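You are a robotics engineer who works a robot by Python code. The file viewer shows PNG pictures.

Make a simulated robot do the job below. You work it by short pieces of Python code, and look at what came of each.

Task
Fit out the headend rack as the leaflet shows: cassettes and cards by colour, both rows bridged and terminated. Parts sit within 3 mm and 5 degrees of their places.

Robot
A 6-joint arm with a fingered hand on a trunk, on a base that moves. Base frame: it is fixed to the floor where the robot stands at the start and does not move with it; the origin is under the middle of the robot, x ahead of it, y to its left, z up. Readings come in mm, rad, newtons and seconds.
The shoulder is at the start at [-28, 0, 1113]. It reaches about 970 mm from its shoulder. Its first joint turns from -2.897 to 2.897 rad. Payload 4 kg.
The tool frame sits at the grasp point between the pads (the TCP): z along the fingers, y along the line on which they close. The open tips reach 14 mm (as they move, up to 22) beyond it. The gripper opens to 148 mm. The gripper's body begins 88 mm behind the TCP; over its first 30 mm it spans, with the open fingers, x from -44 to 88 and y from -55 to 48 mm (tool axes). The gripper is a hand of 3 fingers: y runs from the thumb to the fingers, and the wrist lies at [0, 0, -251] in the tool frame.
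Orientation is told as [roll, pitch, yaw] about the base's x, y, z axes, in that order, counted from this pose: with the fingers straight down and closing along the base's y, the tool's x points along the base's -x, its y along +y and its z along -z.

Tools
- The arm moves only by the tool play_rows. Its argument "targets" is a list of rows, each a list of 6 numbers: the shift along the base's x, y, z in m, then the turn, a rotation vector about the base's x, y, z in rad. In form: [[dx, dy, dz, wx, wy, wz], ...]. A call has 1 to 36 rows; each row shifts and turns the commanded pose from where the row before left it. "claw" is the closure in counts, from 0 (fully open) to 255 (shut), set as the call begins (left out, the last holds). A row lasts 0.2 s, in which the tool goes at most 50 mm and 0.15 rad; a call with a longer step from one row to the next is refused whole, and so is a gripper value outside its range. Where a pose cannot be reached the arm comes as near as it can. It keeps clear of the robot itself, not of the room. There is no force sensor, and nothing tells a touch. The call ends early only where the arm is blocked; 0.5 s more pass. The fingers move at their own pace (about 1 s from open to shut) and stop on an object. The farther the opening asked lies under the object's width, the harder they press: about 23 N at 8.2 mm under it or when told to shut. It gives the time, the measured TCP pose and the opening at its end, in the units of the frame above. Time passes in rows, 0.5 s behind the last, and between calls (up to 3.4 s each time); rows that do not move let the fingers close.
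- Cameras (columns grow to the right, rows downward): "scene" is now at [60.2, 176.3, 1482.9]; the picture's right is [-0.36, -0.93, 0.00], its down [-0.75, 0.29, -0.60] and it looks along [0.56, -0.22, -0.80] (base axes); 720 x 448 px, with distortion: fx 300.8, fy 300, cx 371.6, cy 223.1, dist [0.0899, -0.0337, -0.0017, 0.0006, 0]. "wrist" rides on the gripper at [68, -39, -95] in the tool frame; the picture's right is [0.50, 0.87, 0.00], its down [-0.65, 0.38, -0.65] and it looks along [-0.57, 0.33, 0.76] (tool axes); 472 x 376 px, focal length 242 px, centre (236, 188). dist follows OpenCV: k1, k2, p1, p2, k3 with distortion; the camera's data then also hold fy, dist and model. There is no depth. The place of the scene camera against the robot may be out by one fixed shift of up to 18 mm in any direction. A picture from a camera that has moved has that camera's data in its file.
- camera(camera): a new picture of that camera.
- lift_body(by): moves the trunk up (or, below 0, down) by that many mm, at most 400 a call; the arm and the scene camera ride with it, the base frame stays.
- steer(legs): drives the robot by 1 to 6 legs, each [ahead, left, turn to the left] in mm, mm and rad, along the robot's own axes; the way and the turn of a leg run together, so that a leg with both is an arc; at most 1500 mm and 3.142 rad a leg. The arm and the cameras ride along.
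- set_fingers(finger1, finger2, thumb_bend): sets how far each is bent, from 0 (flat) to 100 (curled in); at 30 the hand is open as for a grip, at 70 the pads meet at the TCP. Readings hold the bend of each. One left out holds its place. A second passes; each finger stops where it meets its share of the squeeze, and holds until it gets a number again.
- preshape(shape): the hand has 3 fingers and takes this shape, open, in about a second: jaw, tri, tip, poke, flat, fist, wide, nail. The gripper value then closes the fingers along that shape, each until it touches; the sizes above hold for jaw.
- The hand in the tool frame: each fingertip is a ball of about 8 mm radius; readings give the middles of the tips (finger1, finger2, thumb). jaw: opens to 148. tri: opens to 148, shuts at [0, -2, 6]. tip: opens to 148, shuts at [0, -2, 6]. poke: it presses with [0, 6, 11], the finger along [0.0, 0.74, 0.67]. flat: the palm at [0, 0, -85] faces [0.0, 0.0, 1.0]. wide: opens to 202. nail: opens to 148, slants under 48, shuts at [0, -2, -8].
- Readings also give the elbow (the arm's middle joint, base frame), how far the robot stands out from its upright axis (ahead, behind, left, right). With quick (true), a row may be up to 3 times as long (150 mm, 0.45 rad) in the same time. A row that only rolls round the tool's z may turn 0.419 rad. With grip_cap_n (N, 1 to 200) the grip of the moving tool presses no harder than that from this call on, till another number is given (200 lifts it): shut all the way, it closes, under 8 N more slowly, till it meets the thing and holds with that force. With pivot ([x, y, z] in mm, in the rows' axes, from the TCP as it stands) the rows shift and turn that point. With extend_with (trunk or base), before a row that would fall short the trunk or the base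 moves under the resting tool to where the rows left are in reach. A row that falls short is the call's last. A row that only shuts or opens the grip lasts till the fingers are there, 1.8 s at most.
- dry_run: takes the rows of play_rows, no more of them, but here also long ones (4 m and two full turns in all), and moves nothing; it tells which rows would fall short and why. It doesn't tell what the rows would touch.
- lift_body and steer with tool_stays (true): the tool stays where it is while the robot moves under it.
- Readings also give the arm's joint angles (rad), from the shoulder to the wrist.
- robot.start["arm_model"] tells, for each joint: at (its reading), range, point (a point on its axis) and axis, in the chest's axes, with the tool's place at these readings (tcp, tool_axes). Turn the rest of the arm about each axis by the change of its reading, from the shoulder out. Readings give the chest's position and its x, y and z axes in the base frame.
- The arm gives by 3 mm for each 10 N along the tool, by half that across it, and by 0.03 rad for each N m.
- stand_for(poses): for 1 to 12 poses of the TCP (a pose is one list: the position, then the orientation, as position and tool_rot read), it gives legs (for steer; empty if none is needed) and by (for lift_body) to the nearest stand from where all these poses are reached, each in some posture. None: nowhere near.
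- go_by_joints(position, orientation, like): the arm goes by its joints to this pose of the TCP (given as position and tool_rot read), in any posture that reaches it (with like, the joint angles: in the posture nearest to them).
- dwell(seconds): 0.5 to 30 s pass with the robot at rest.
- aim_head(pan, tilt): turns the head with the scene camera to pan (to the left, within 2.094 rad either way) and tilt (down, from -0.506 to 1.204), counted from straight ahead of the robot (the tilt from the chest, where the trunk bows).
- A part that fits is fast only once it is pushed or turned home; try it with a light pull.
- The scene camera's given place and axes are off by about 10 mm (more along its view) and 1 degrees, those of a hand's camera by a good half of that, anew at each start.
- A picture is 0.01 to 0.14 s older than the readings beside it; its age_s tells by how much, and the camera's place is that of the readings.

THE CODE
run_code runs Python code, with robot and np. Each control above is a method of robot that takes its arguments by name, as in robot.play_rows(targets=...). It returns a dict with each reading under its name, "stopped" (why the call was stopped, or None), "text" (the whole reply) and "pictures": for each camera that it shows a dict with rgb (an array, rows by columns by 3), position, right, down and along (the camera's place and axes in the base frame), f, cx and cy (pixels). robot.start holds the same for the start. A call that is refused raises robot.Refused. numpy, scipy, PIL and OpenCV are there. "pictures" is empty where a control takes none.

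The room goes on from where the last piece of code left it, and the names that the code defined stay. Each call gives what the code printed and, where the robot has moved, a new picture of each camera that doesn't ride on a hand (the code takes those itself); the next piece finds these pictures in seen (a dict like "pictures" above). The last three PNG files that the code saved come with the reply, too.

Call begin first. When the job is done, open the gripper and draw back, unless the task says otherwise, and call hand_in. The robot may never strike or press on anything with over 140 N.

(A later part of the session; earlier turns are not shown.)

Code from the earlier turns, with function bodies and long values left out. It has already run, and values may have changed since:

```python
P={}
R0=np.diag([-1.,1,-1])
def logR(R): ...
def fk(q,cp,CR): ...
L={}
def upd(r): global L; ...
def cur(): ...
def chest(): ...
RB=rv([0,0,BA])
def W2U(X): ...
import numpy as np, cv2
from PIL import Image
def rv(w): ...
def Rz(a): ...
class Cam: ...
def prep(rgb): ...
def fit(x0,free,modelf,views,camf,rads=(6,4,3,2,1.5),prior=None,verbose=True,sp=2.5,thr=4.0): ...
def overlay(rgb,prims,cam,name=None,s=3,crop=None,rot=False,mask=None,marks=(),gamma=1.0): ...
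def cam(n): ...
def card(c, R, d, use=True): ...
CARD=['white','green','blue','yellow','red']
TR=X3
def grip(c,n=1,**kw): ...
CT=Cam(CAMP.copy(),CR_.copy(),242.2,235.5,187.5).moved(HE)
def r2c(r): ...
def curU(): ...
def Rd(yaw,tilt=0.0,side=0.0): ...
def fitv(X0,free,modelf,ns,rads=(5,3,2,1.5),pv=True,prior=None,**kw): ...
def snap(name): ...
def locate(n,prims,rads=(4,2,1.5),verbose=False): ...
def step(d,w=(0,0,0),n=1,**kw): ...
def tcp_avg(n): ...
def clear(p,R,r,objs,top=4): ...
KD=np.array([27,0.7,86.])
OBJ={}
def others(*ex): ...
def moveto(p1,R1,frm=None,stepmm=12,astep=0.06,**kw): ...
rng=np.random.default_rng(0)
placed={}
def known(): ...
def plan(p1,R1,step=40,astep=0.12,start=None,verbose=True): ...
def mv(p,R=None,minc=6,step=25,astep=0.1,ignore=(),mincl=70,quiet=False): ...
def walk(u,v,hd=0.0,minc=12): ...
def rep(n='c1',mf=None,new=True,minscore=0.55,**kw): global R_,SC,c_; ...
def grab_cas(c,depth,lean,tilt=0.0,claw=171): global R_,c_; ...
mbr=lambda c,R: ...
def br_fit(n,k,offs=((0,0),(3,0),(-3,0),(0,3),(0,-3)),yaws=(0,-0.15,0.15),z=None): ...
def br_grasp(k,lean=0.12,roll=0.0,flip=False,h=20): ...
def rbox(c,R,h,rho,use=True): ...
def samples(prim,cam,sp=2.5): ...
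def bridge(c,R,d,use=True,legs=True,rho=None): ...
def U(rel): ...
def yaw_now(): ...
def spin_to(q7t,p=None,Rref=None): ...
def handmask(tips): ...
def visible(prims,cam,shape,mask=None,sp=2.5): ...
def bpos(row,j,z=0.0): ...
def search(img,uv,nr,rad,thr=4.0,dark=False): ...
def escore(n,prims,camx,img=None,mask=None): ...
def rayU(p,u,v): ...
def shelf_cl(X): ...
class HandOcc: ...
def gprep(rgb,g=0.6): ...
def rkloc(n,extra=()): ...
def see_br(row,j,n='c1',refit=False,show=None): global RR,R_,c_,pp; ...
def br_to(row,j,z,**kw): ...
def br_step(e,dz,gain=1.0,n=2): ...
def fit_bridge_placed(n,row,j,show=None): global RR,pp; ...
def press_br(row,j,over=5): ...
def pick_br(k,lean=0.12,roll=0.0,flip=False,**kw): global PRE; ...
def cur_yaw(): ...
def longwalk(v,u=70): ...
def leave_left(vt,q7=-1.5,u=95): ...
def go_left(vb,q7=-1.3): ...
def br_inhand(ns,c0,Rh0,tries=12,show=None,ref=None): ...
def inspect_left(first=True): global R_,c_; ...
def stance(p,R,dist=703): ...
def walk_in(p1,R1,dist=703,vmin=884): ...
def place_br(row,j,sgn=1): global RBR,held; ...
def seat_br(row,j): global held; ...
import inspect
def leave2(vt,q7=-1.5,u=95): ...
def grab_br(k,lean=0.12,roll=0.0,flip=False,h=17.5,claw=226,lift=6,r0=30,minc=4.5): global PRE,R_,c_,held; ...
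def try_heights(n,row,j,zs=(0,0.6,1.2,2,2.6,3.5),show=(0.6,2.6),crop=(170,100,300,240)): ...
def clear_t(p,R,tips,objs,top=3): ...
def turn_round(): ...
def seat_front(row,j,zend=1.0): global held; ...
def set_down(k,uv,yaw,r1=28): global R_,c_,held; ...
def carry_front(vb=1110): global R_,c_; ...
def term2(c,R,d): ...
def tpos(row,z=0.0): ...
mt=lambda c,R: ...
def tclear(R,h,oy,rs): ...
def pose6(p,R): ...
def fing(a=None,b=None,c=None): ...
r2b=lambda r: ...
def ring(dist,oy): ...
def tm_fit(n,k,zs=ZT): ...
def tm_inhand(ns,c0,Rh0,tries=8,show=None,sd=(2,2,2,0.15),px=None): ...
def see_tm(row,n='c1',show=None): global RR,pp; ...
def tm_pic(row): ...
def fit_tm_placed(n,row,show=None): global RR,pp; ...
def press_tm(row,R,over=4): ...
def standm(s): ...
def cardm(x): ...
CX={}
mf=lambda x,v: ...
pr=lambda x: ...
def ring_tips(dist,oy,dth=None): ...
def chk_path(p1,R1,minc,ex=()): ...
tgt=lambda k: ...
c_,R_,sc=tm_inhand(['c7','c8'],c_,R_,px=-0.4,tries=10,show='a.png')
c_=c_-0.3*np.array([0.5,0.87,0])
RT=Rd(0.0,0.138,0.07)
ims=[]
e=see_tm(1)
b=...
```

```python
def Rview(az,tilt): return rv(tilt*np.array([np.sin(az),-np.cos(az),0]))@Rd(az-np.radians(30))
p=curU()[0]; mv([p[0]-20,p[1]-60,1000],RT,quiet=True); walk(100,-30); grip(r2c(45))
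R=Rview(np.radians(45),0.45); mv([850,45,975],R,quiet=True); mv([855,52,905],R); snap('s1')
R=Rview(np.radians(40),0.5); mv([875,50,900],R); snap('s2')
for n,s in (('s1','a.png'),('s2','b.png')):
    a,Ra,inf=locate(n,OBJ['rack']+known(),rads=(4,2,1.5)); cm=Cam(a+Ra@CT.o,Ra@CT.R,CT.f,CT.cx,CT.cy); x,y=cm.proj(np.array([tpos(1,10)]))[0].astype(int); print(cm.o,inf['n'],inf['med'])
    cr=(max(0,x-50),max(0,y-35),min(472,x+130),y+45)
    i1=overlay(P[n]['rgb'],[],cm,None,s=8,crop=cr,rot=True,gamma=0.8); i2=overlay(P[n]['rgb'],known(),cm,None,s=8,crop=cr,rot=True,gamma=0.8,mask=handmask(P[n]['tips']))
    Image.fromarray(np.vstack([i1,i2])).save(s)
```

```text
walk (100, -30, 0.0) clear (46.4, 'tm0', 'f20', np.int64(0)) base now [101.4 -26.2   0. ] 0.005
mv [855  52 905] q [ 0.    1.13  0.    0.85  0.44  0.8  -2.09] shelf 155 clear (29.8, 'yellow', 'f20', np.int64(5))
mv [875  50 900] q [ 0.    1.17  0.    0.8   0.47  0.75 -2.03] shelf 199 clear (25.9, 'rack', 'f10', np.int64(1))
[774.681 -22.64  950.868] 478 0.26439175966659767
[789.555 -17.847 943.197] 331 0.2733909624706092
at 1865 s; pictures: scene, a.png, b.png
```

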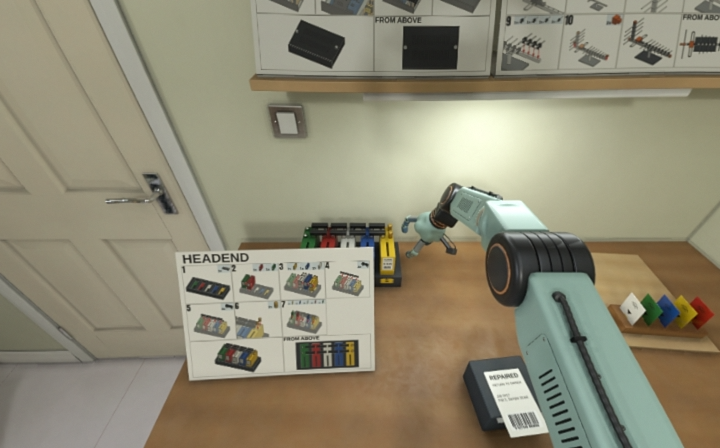

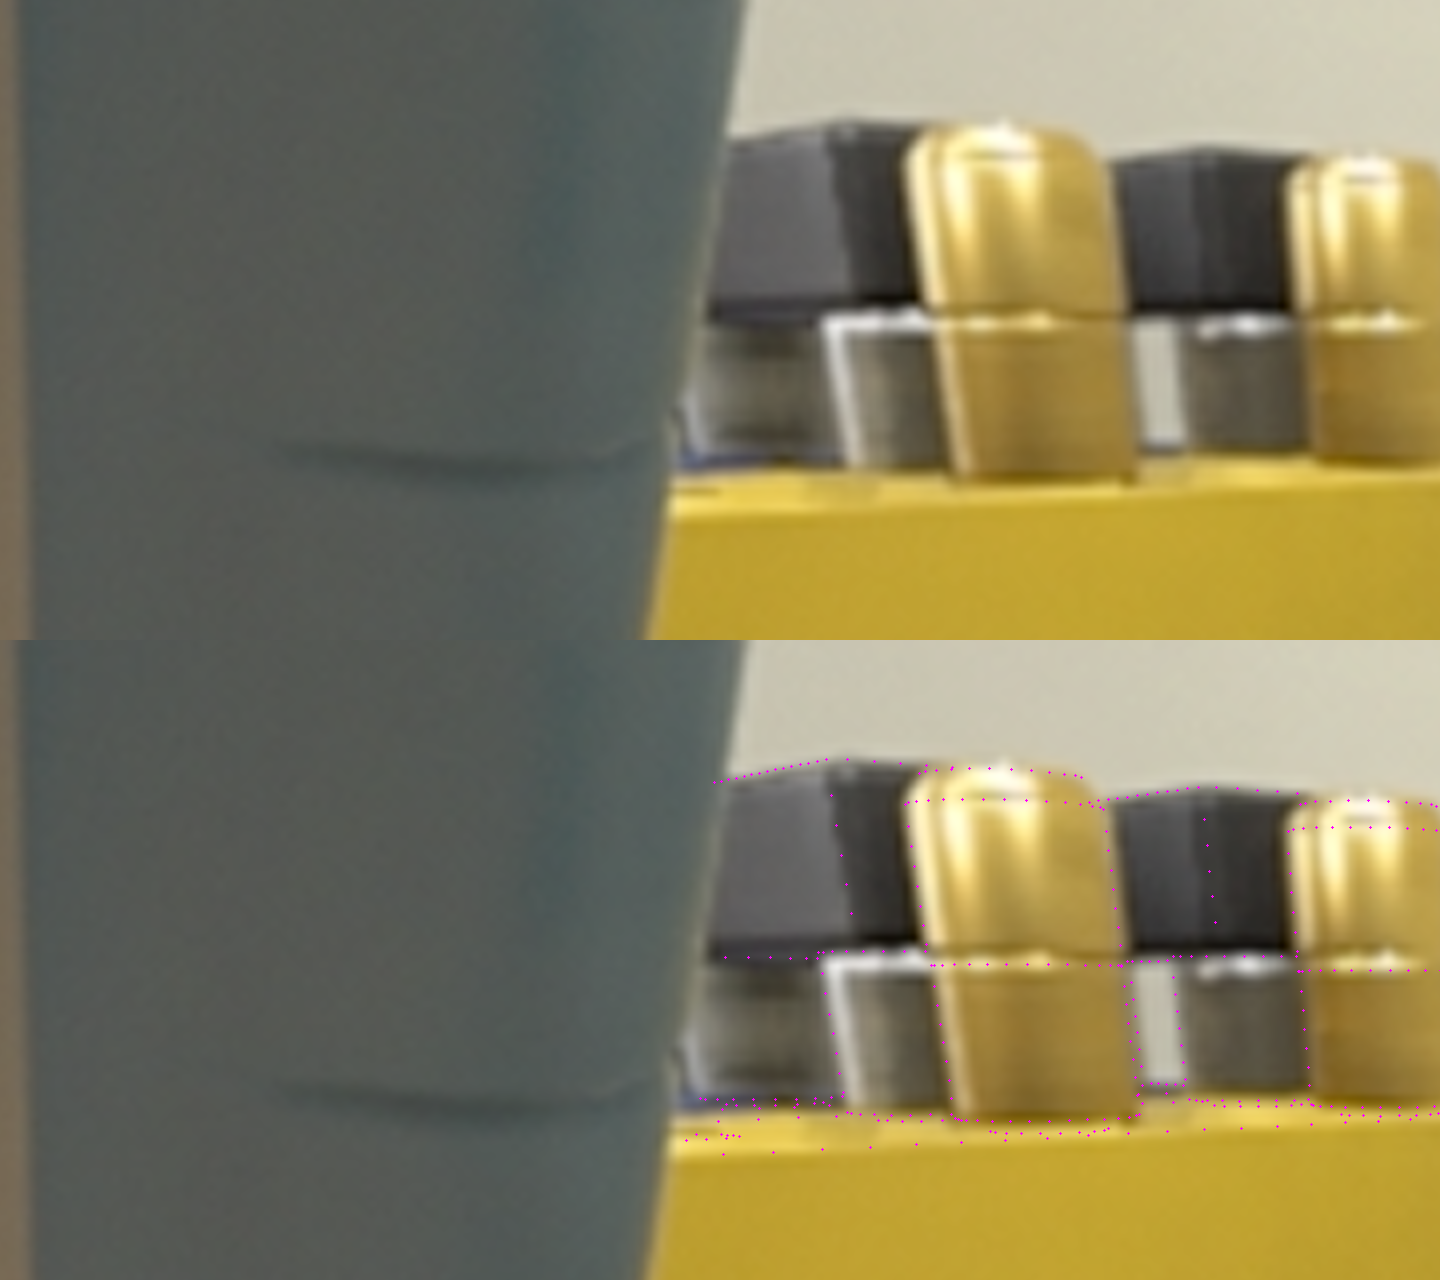

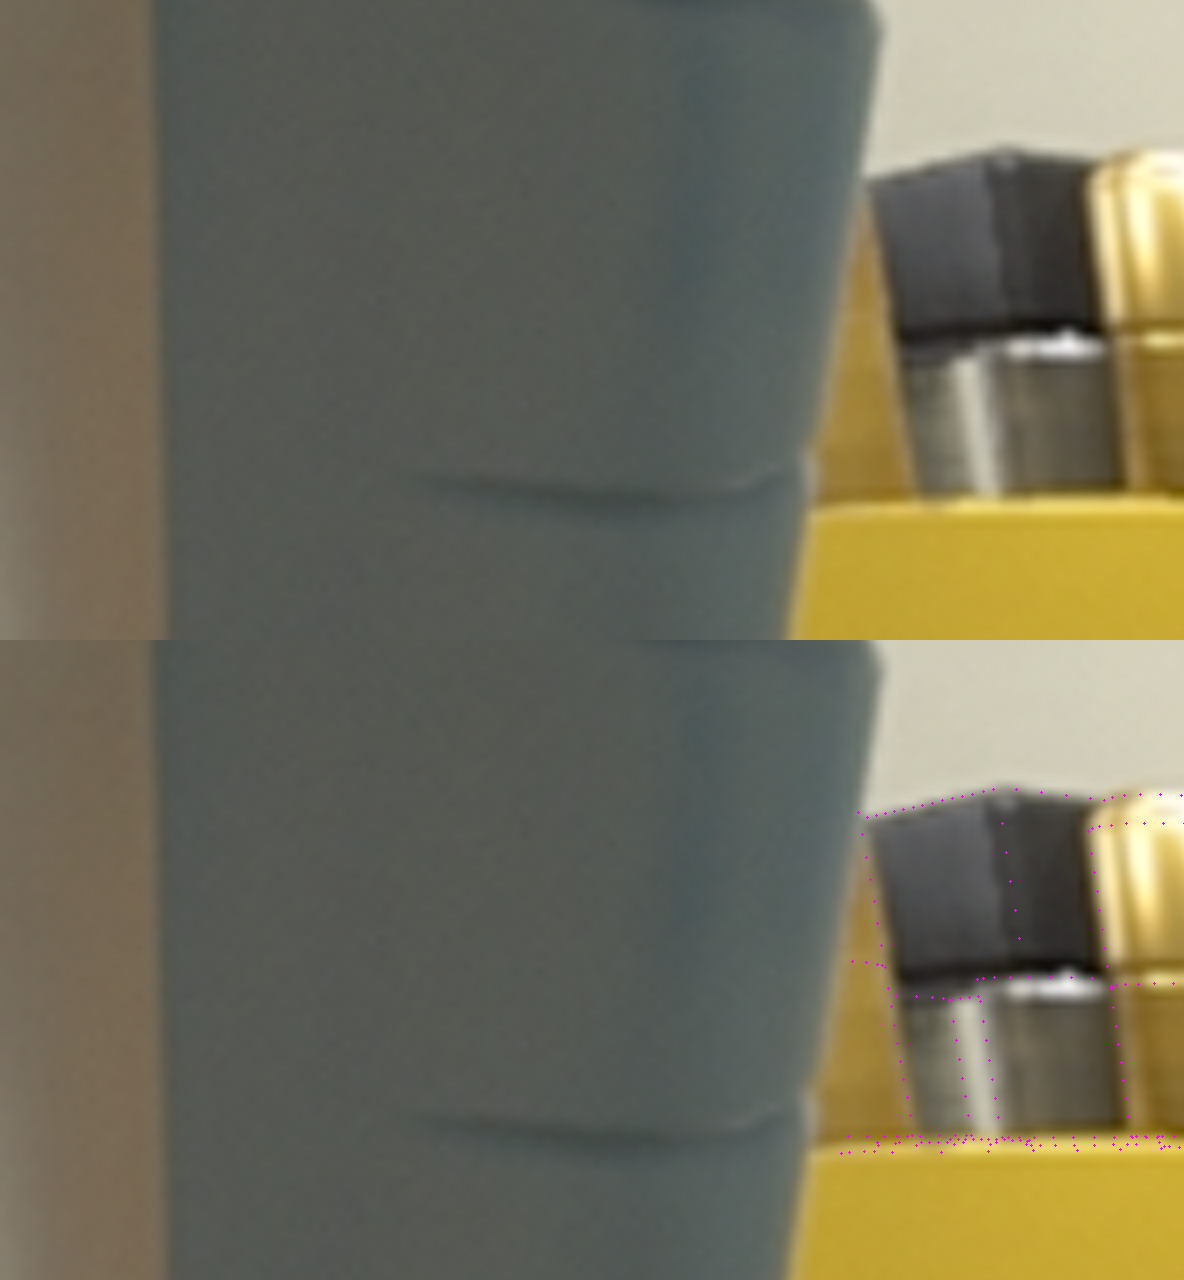

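```python
g=[c for c in plan.__code__.co_consts if hasattr(c,'co_names')][0]; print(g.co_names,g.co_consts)
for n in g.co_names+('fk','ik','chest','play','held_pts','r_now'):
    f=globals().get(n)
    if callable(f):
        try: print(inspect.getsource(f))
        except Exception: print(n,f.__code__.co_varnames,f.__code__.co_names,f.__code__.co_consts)
p=curU()[0]; mv([830,20,990],Rview(np.radians(40),0.3),quiet=True); mv([700,-20,1030],Rd(0),quiet=True); upd(robot.aim_head(pan=0.1,tilt=0.25)); r=robot.camera(camera='scene'); SA=r['pictures']['scene']
Image.fromarray(SA['rgb']).resize((1440,896),Image.BICUBIC).save('a.png')
```

```text
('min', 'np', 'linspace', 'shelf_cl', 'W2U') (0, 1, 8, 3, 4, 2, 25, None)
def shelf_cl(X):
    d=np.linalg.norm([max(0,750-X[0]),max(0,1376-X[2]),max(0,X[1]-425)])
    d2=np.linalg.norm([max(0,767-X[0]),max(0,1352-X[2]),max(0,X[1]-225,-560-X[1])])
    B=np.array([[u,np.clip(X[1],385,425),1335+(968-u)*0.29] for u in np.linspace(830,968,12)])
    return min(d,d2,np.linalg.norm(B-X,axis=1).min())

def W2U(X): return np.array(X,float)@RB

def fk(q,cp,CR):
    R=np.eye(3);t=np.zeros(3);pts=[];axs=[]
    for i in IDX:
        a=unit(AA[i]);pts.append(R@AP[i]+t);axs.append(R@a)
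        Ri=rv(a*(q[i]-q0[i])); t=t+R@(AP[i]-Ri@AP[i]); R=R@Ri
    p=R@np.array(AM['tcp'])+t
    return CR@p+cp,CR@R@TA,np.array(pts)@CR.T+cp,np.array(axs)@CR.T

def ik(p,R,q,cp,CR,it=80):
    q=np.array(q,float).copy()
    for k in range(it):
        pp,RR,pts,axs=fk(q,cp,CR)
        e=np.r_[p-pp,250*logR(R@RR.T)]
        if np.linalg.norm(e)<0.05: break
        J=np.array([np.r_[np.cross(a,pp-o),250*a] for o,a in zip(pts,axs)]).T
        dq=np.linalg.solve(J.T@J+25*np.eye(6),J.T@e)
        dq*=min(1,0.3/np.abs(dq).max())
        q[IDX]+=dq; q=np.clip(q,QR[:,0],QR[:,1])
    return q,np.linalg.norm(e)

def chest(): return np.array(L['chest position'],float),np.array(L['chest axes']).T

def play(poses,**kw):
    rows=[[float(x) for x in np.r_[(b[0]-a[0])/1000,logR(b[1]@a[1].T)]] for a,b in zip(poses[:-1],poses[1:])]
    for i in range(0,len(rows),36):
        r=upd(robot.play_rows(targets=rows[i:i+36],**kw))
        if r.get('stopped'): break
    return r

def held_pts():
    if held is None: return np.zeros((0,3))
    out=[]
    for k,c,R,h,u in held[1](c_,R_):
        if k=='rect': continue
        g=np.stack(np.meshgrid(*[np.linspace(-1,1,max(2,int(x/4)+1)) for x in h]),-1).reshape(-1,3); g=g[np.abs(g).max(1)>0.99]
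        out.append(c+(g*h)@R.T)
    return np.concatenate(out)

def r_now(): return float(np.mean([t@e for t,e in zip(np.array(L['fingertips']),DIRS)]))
at 1870 s; pictures: scene, a.png
```

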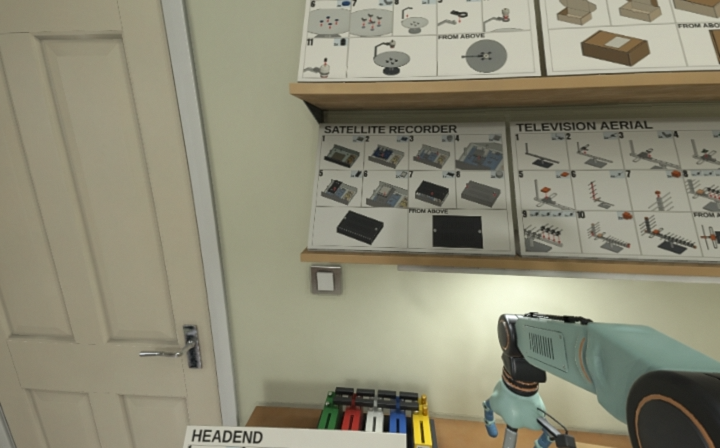

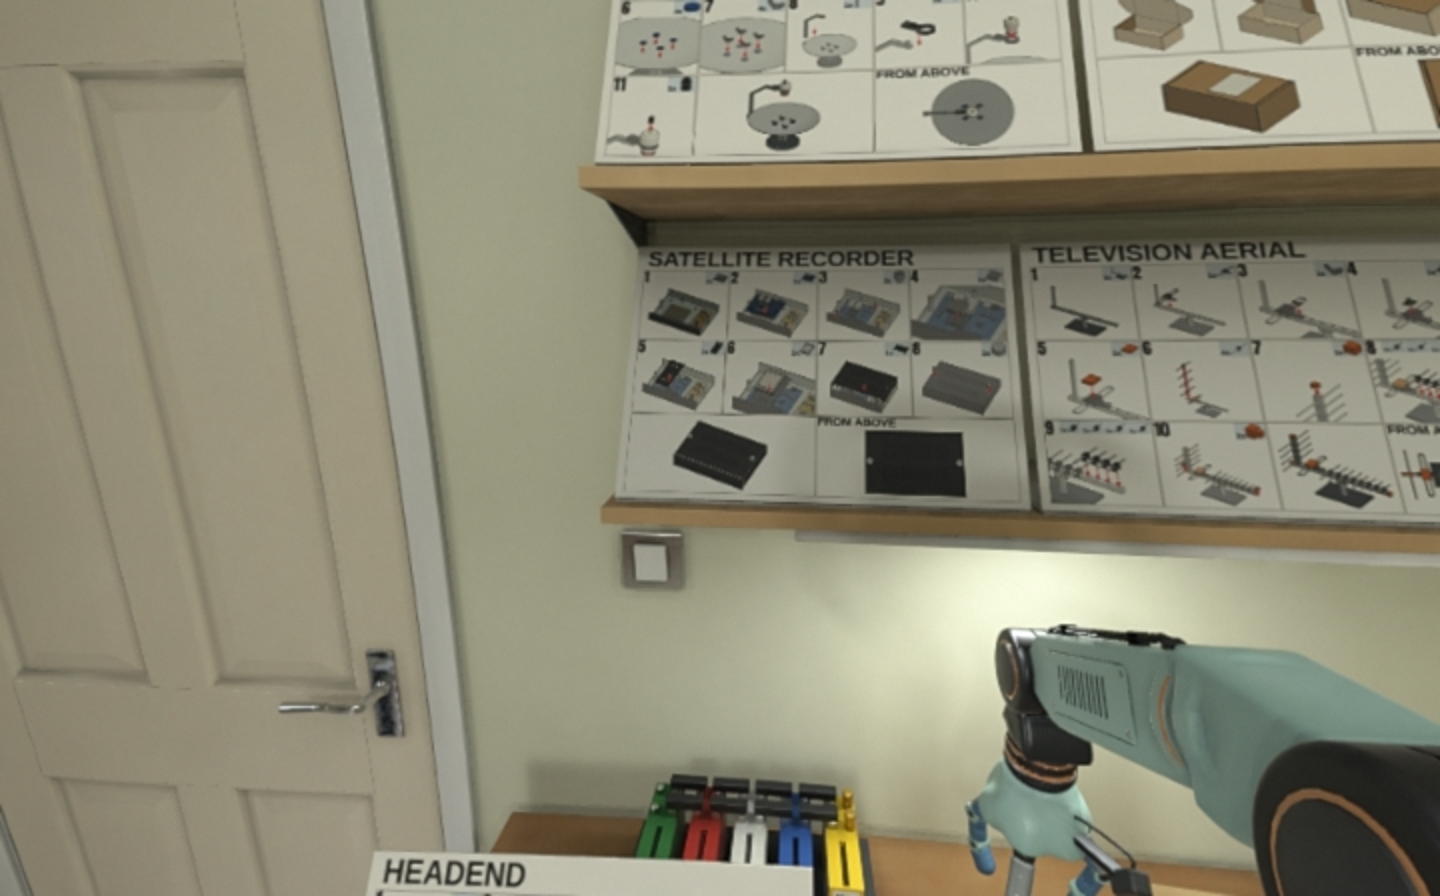

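```python
cs=Cam(W2U(SA['position']),RB.T@np.array([SA['right'],SA['down'],SA['along']]).T,SA['f'],SA['cx'],SA['cy'],SA.get('dist'),SA.get('fy'))
_,_,pts,_=fk(np.array(L['joint angles']),*chest()); pts=np.array([W2U(x) for x in pts]); print(pts.round())
im=cv2.resize(SA['rgb'],None,fx=5,fy=5,interpolation=cv2.INTER_CUBIC)
for s in (0,0.2,0.4,0.6):
    X=pts[4]+(pts[3]-pts[4])*s
    for r_,col in ((0,(255,0,0)),(40,(0,255,0)),(50,(255,255,0)),(60,(255,0,255))):
        a=cs.proj(np.array([X+[0,0,r_]]))[0]; cv2.circle(im,(int(a[0]*5+2),int(a[1]*5+2)),4,col,-1)
for X in ([750,425,1376],[750,0,1376],[767,225,1352],[767,0,1352],[767,-100,1352]):
    a=cs.proj(np.array([X],float))[0]; cv2.circle(im,(int(a[0]*5+2),int(a[1]*5+2)),4,(0,255,255),-1)
Image.fromarray(im[1150:2240,1700:3600]).save('a.png')
```

```text
[[  78.  -27.  996.]
 [  91.  -27. 1163.]
 [ 374.  -24. 1411.]
 [ 490.  -22. 1392.]
 [ 697.  -20. 1282.]
 [ 697.  -20. 1212.]]
at 1870 s; pictures: a.png
```

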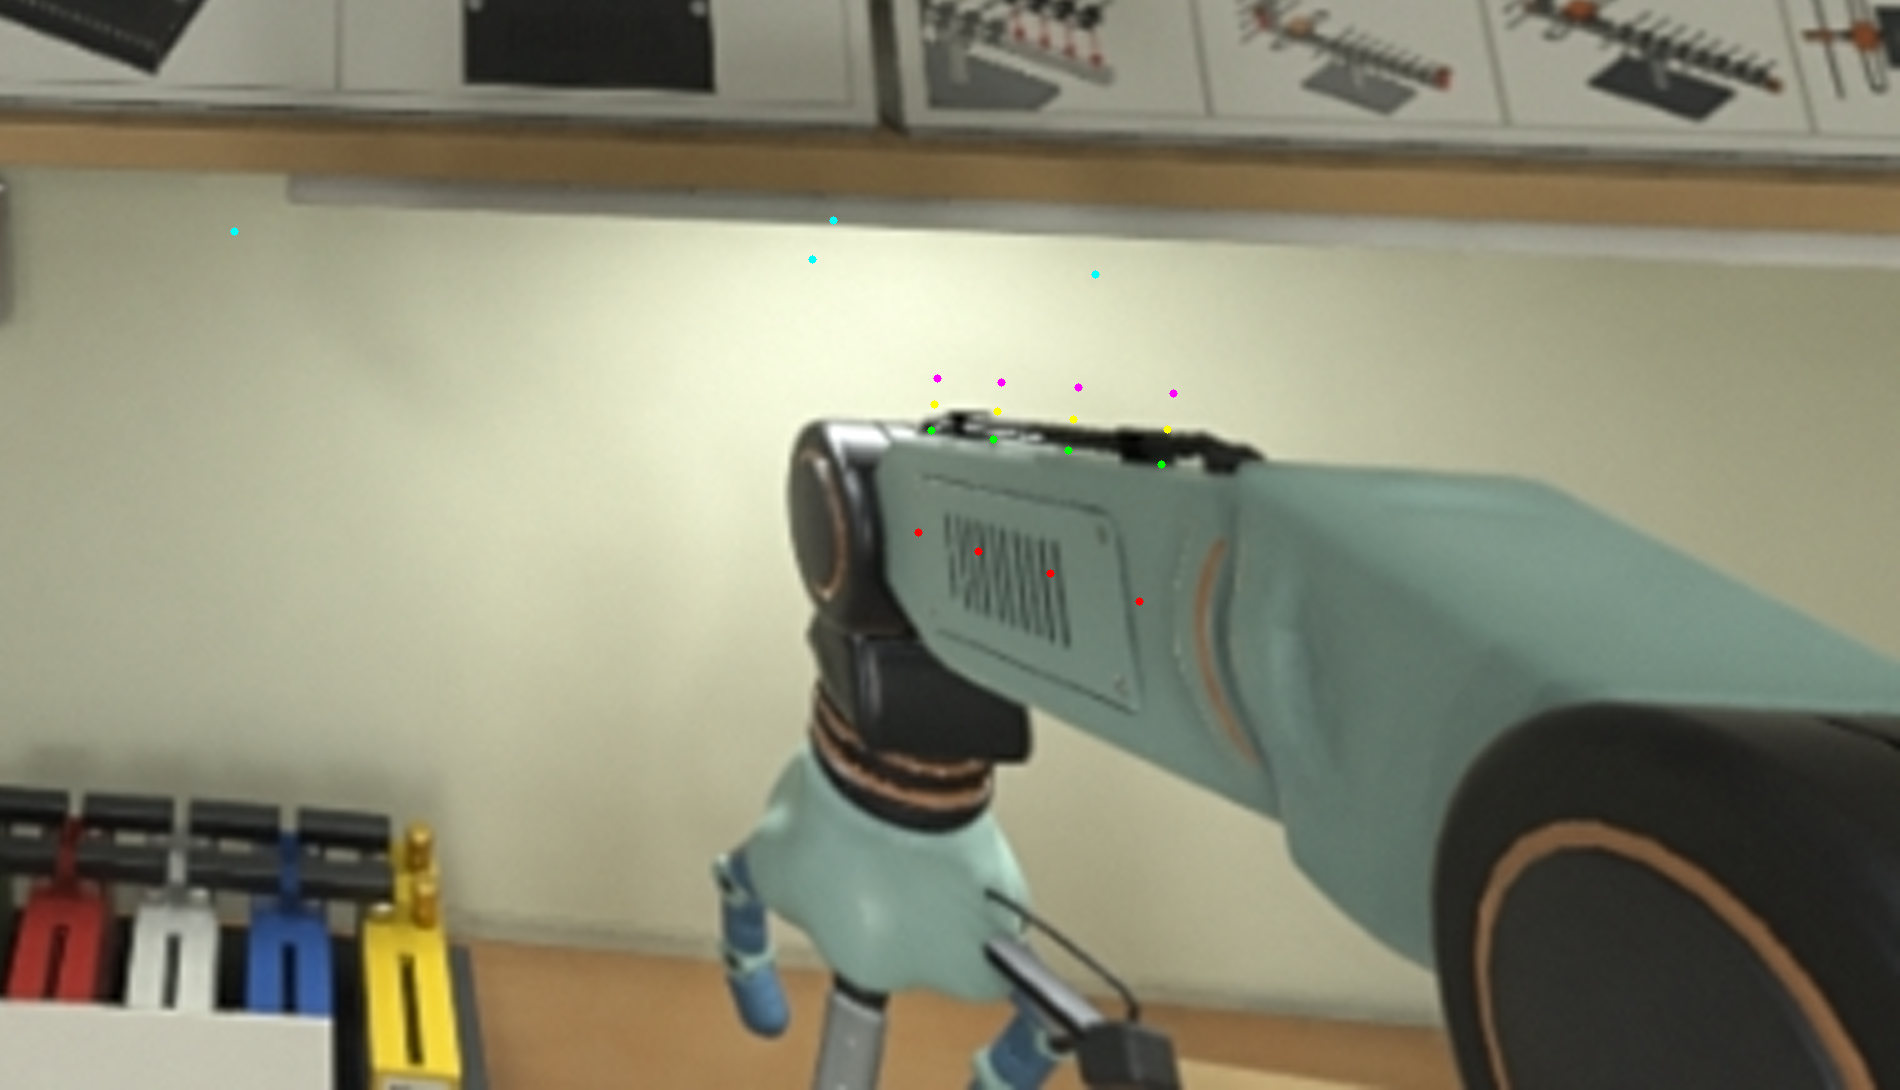

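```python
mv([660,-26,1020],Rd(0),quiet=True); walk(75,-26); walk(50,-505); upd(robot.aim_head(pan=-0.2,tilt=0.85))
DEP=12.0
def card_grasp(c,lean=0.03,dv=-1.2):
    x=CX[c]; Rc=Rz(x[3]); R=Rc@rv([0,-lean,0])@R0
    return x[:3]+Rc@[0,dv-0.037*DEP,-DEP]-R@[0,-2.9,6],R
for r_ in (16,17.5,19):
    p,R=card_grasp('green'); print(r_,clear(p,R,r_,others(),4))
def cards_fit(ns,cs=None,verbose=True):
    cs=[c for c in CARD if c in CX] if cs is None else cs
    X0=dict(s=TR['stand'],**{c:CX[c] for c in CX})
    mf=lambda x,v: standm(x['s'])+[p for c in CX for p in cardm(x[c])]
    pr=lambda x: np.concatenate([(x[c]-CX[c])/[1,1.5,0.4,0.02,0.02,0.005] for c in cs])
    X,V=fitv(X0,{k:None for k in cs},mf,ns,rads=(4,3,2,1.5),prior=pr,pv=False,verbose=False)
    for c in cs:
        if verbose: print('  ',c,X[c].round(3),'moved',(X[c]-CX[c])[:3].round(1))
        CX[c]=X[c]; OBJ['card_'+c]=cardm(X[c])
grip(r2c(17.5),2,grip_cap_n=8); p,R=card_grasp('green'); mv(p+[0,0,70],R,quiet=True); snap('k1'); mv(p+[0,0,28],R,minc=4); snap('k2'); cards_fit(['k1','k2'])
overlay(P['k2']['rgb'],OBJ['stand']+[p for c in CX for p in OBJ['card_'+c]],cam('k2'),'a.png',s=4,rot=True,mask=handmask(P['k2']['tips']));
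```

```text
walk (75, -26, 0.0) clear (127.4, 'printer', 'f10', np.int64(23)) base now [ 75.3 -27.2   0. ] -0.001
walk (50, -505, 0.0) clear (87.9, 'card_blue', 'th0', np.int64(23)) base now [  49.6 -502.2    0. ] 0.006
16 [(0.4, 'card_green', 'f20'), (0.6, 'card_blue', 'th0'), (12.1, 'card_white', 'f10'), (31.7, 'card_yellow', 'th1')]
17.5 [(-0.6, 'card_blue', 'th0'), (1.2, 'card_green', 'f20'), (11.5, 'card_white', 'f10'), (30.7, 'card_yellow', 'th1')]
19 [(-1.6, 'card_blue', 'th0'), (1.9, 'card_green', 'f20'), (10.8, 'card_white', 'f10'), (29.8, 'card_yellow', 'th1')]
mv [ 643. -506.  938.] q [ 0.02  0.77  0.    1.42 -0.    0.84 -1.51] shelf 193 clear (9.7, 'card_green', 'f10', np.int64(3))
   white [ 646.146 -468.232  916.079   -0.051   -0.045   -0.006] moved [0.1 1.  0.1]
   green [ 642.64  -506.284  915.962   -0.057   -0.046   -0.004] moved [-0.8  1.1 -0.1]
   blue [ 640.262 -543.88   916.574   -0.045   -0.035   -0.002] moved [ 0.2  0.7 -0. ]
   yellow [ 638.078 -582.233  916.572   -0.059   -0.056   -0.   ] moved [0.4 0.4 0.2]
   red [ 635.415 -620.117  916.182   -0.069   -0.052    0.001] moved [1.1 1.  0.1]
at 1881 s; pictures: scene, a.png
```

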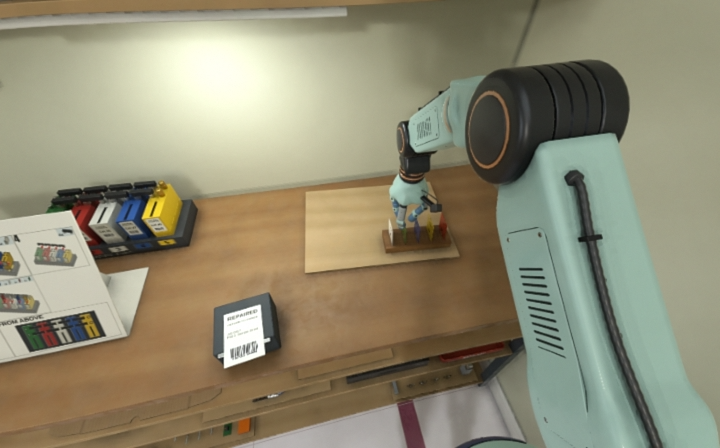

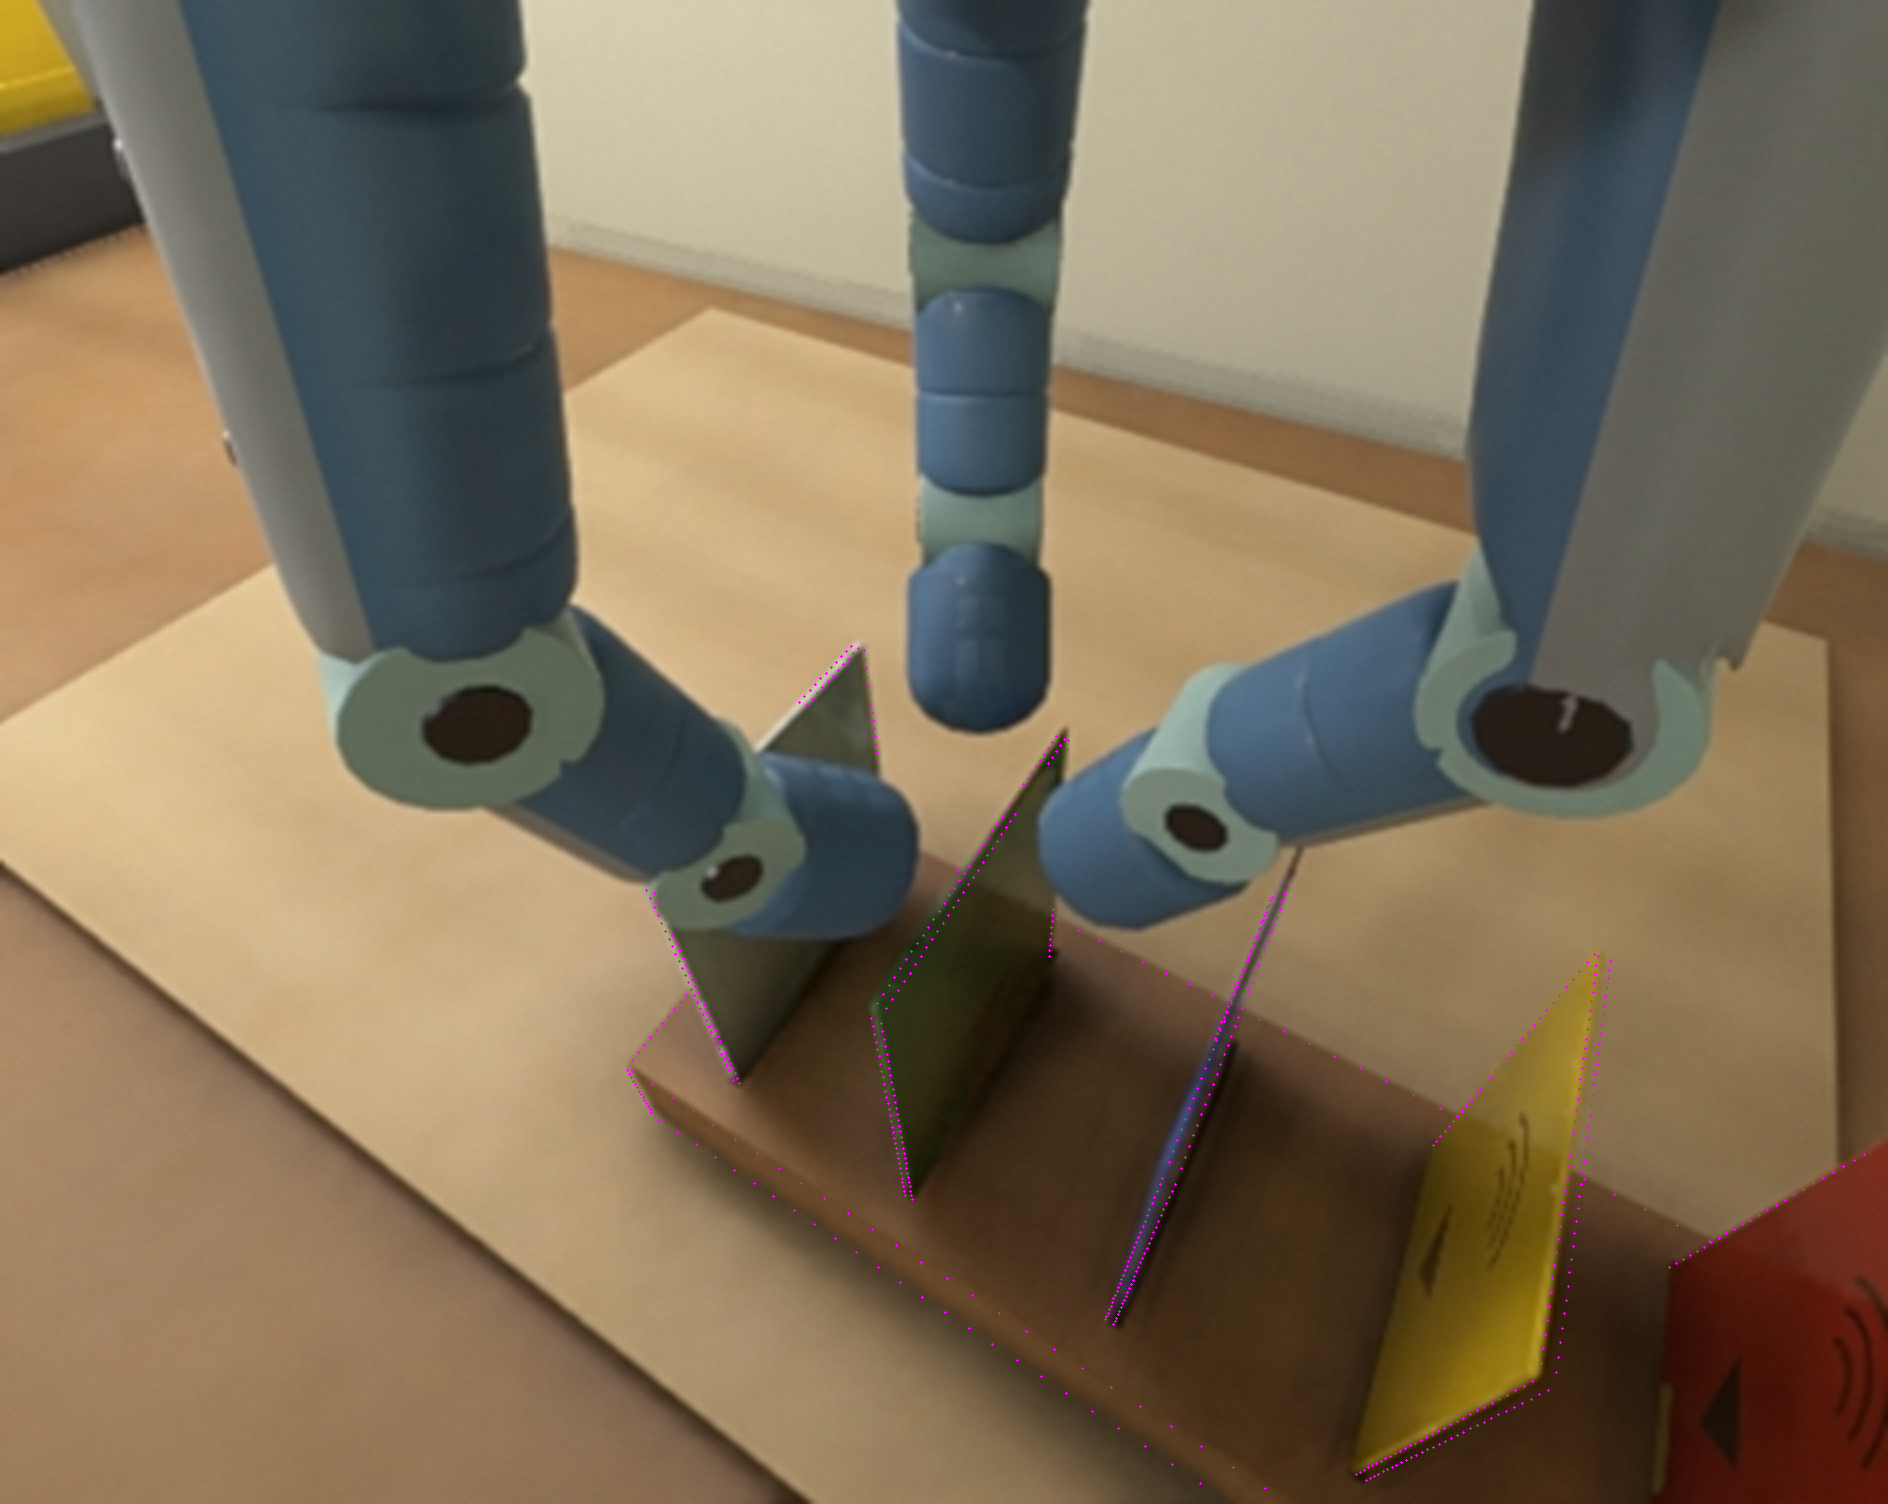

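```python
DEP=10.0; RO=16.5
def card_grasp(c,lean=0.03,oy=-3.6):
    x=CX[c]; Rc=Rz(TR['stand'][2]+0.005)@rv([-0.035,0,0]); R=Rc@rv([0,-lean,0])@R0
    return x[:3]+Rc@[0,0,-DEP]-R@[0,oy,6],R
KH=[86.0]
mc=lambda c,R: card(c,R,[KD[0],KD[1],KH[0]],True)
def card_inhand(ns,c0,Rh0,tries=6,show=None,sd=(2,1,2,0.1,0.1,0.1),occ=(),crop=(130,40,350,260),verbose=True):
    Vs=[dict(n=n,img=prep(P[n]['rgb']),mask=HandOcc(P[n]['tips'],(2,))) for n in ns]; best=None; sd=np.array(sd,float); g=np.array([0,0,-DEP]); g0=c0+Rh0@g
    for i in range(tries):
        t0=np.zeros(3) if i==0 else rng.normal(size=3)*np.minimum(sd[:3],0.6); w0=np.zeros(3) if i==0 else rng.normal(size=3)*np.minimum(sd[3:],0.03)
        if best and i%2: t0=t0*0.5+best[4]['t']; w0=w0*0.5+best[4]['w']
        Rf=lambda x: rv(x['w'])@Rh0; cf=lambda x: g0+x['t']-Rf(x)@g
        mf=lambda x,v: mc(cf(x),Rf(x))+list(occ)
        X,inf=fit(dict(t=t0,w=w0),dict(t=None,w=None),mf,Vs,lambda x,v:CT,rads=(6,3.5,2,1.5),verbose=False,sp=2,thr=3,prior=lambda x:np.r_[x['t']/sd[:3],x['w']/sd[3:]])
        sc=np.mean([escore(v['n'],mf(X,None),CT,v['img'],v['mask']) for v in Vs])
        if best is None or sc>best[0]: best=(sc,cf(X),Rf(X),inf,X)
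    if verbose: print('  card inhand grip pt',(best[1]+best[2]@g).round(2),'bottom',(best[1]-best[2][:,2]*KH[0]).round(2),logR(best[2]@R0.T),'score',round(best[0],2),'n',best[3]['n'],np.round(P[ns[-1]]['tips'],1).tolist())
    if show: overlay(P[ns[-1]]['rgb'],mc(best[1],best[2])+list(occ),CT,show,mask=Vs[-1]['mask'],rot=True,s=5,crop=crop,gamma=0.7)
    return best[1],best[2],best[0]
def occ_tool(n,keys):
    p,R=tcp_avg(n); return [(k,R.T@(c-p),R.T@Rr,h,False) for kk in keys for k,c,Rr,h,u in OBJ[kk] if k!='rect']
def card_down(c):
    global c_,R_
    p,R=card_grasp(c); print(clear(p,R,RO,others(),3)); moveto(p+[0,0.8,22],R,tcp_avg('k2')); snap('k2'); cards_fit(['k2'],[c]); p,R=card_grasp(c); moveto(p,R,tcp_avg('k2'),stepmm=6)
    Rc=Rz(CX[c][3])@rv([CX[c][4],0,0]); cw,Rw=R.T@(CX[c][:3]-p),R.T@Rc; snap('c0')
    c_,R_,sc=card_inhand(['c0'],cw,Rw,show='a.png',sd=(1.5,1.5,0.7,0.02,0.01,0.03),occ=occ_tool('c0',['stand']+['card_'+x for x in CX if x!=c]))
grip(r2c(24),1); grip(r2c(RO),1); card_down('green')
```

```text
[(2.6, 'card_green', 'f20'), (4.2, 'card_blue', 'th0'), (9.6, 'card_white', 'f10')]
   green [ 642.27  -506.704  915.909   -0.069   -0.05    -0.004] moved [-0.4 -0.4 -0.1]
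  card inhand grip pt [-1.38 -2.4   5.7 ] bottom [ 0.88 -3.88 81.65] [0.02  0.03  0.004] score 0.73 n 146 [[13.9, 8.1, 5.6], [-14.3, 7.9, 6.3], [-0.6, -16.7, 5.6]]
at 1885 s; pictures: scene, a.png
```

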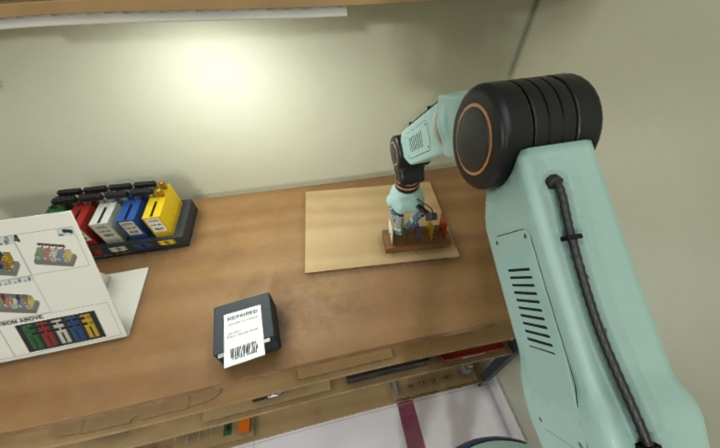

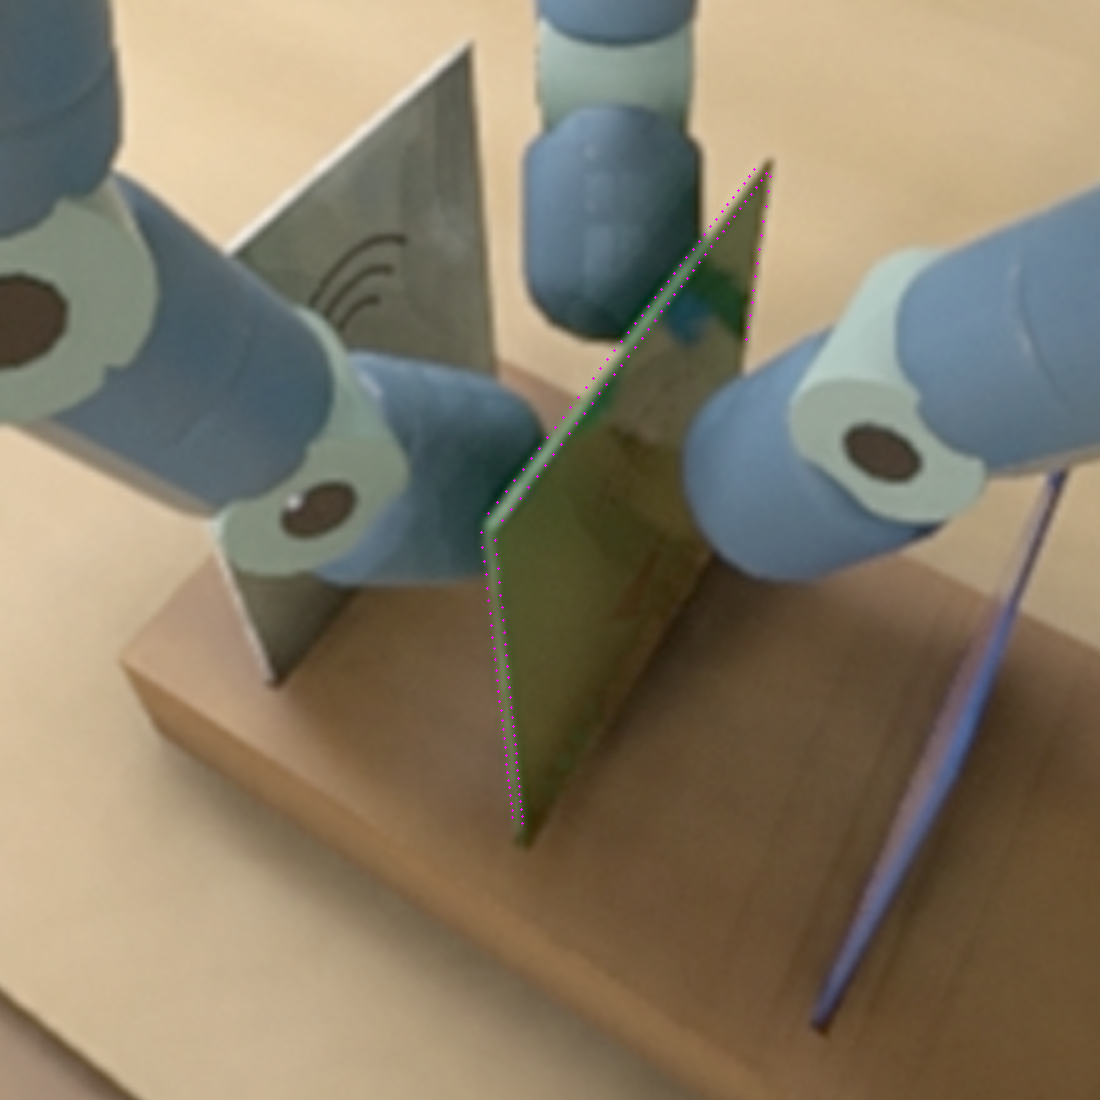

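```python
grip(249,6,grip_cap_n=8); snap('c1'); oc=lambda n,c: occ_tool(n,['stand']+['card_'+x for x in CX if x!=c])
c_,R_,sc=card_inhand(['c1'],c_,R_,sd=(1.5,1.5,1,0.05,0.03,0.08),occ=oc('c1','green'),show='a.png'); held=('card_green',mc)
ax=(curU()[1]@R_)[:,2]; print(ax); step(np.array([0,0.035,1])*6,n=3); snap('c2'); c_,R_,sc=card_inhand(['c2'],c_,R_,sd=(1.5,1.5,3,0.05,0.03,0.08),occ=oc('c2','green'),show='b.png')
```

```text
card inhand grip pt [-1.3  -1.86  5.87] bottom [ 1.05 -3.29 81.82] [0.019 0.031 0.004] score 0.79 n 141 [[5.4, 3.8, 4.4], [-5.8, 3.9, 4.8], [0.0, -8.7, 5.2]]
[0.003 0.055 0.998]
  card inhand grip pt [-1.5  -1.49  6.28] bottom [ 0.79 -2.91 82.23] [0.019 0.03  0.006] score 0.78 n 146 [[5.4, 3.8, 4.4], [-5.8, 3.9, 4.8], [0.0, -8.7, 5.2]]
at 1888 s; pictures: scene, a.png, b.png
```

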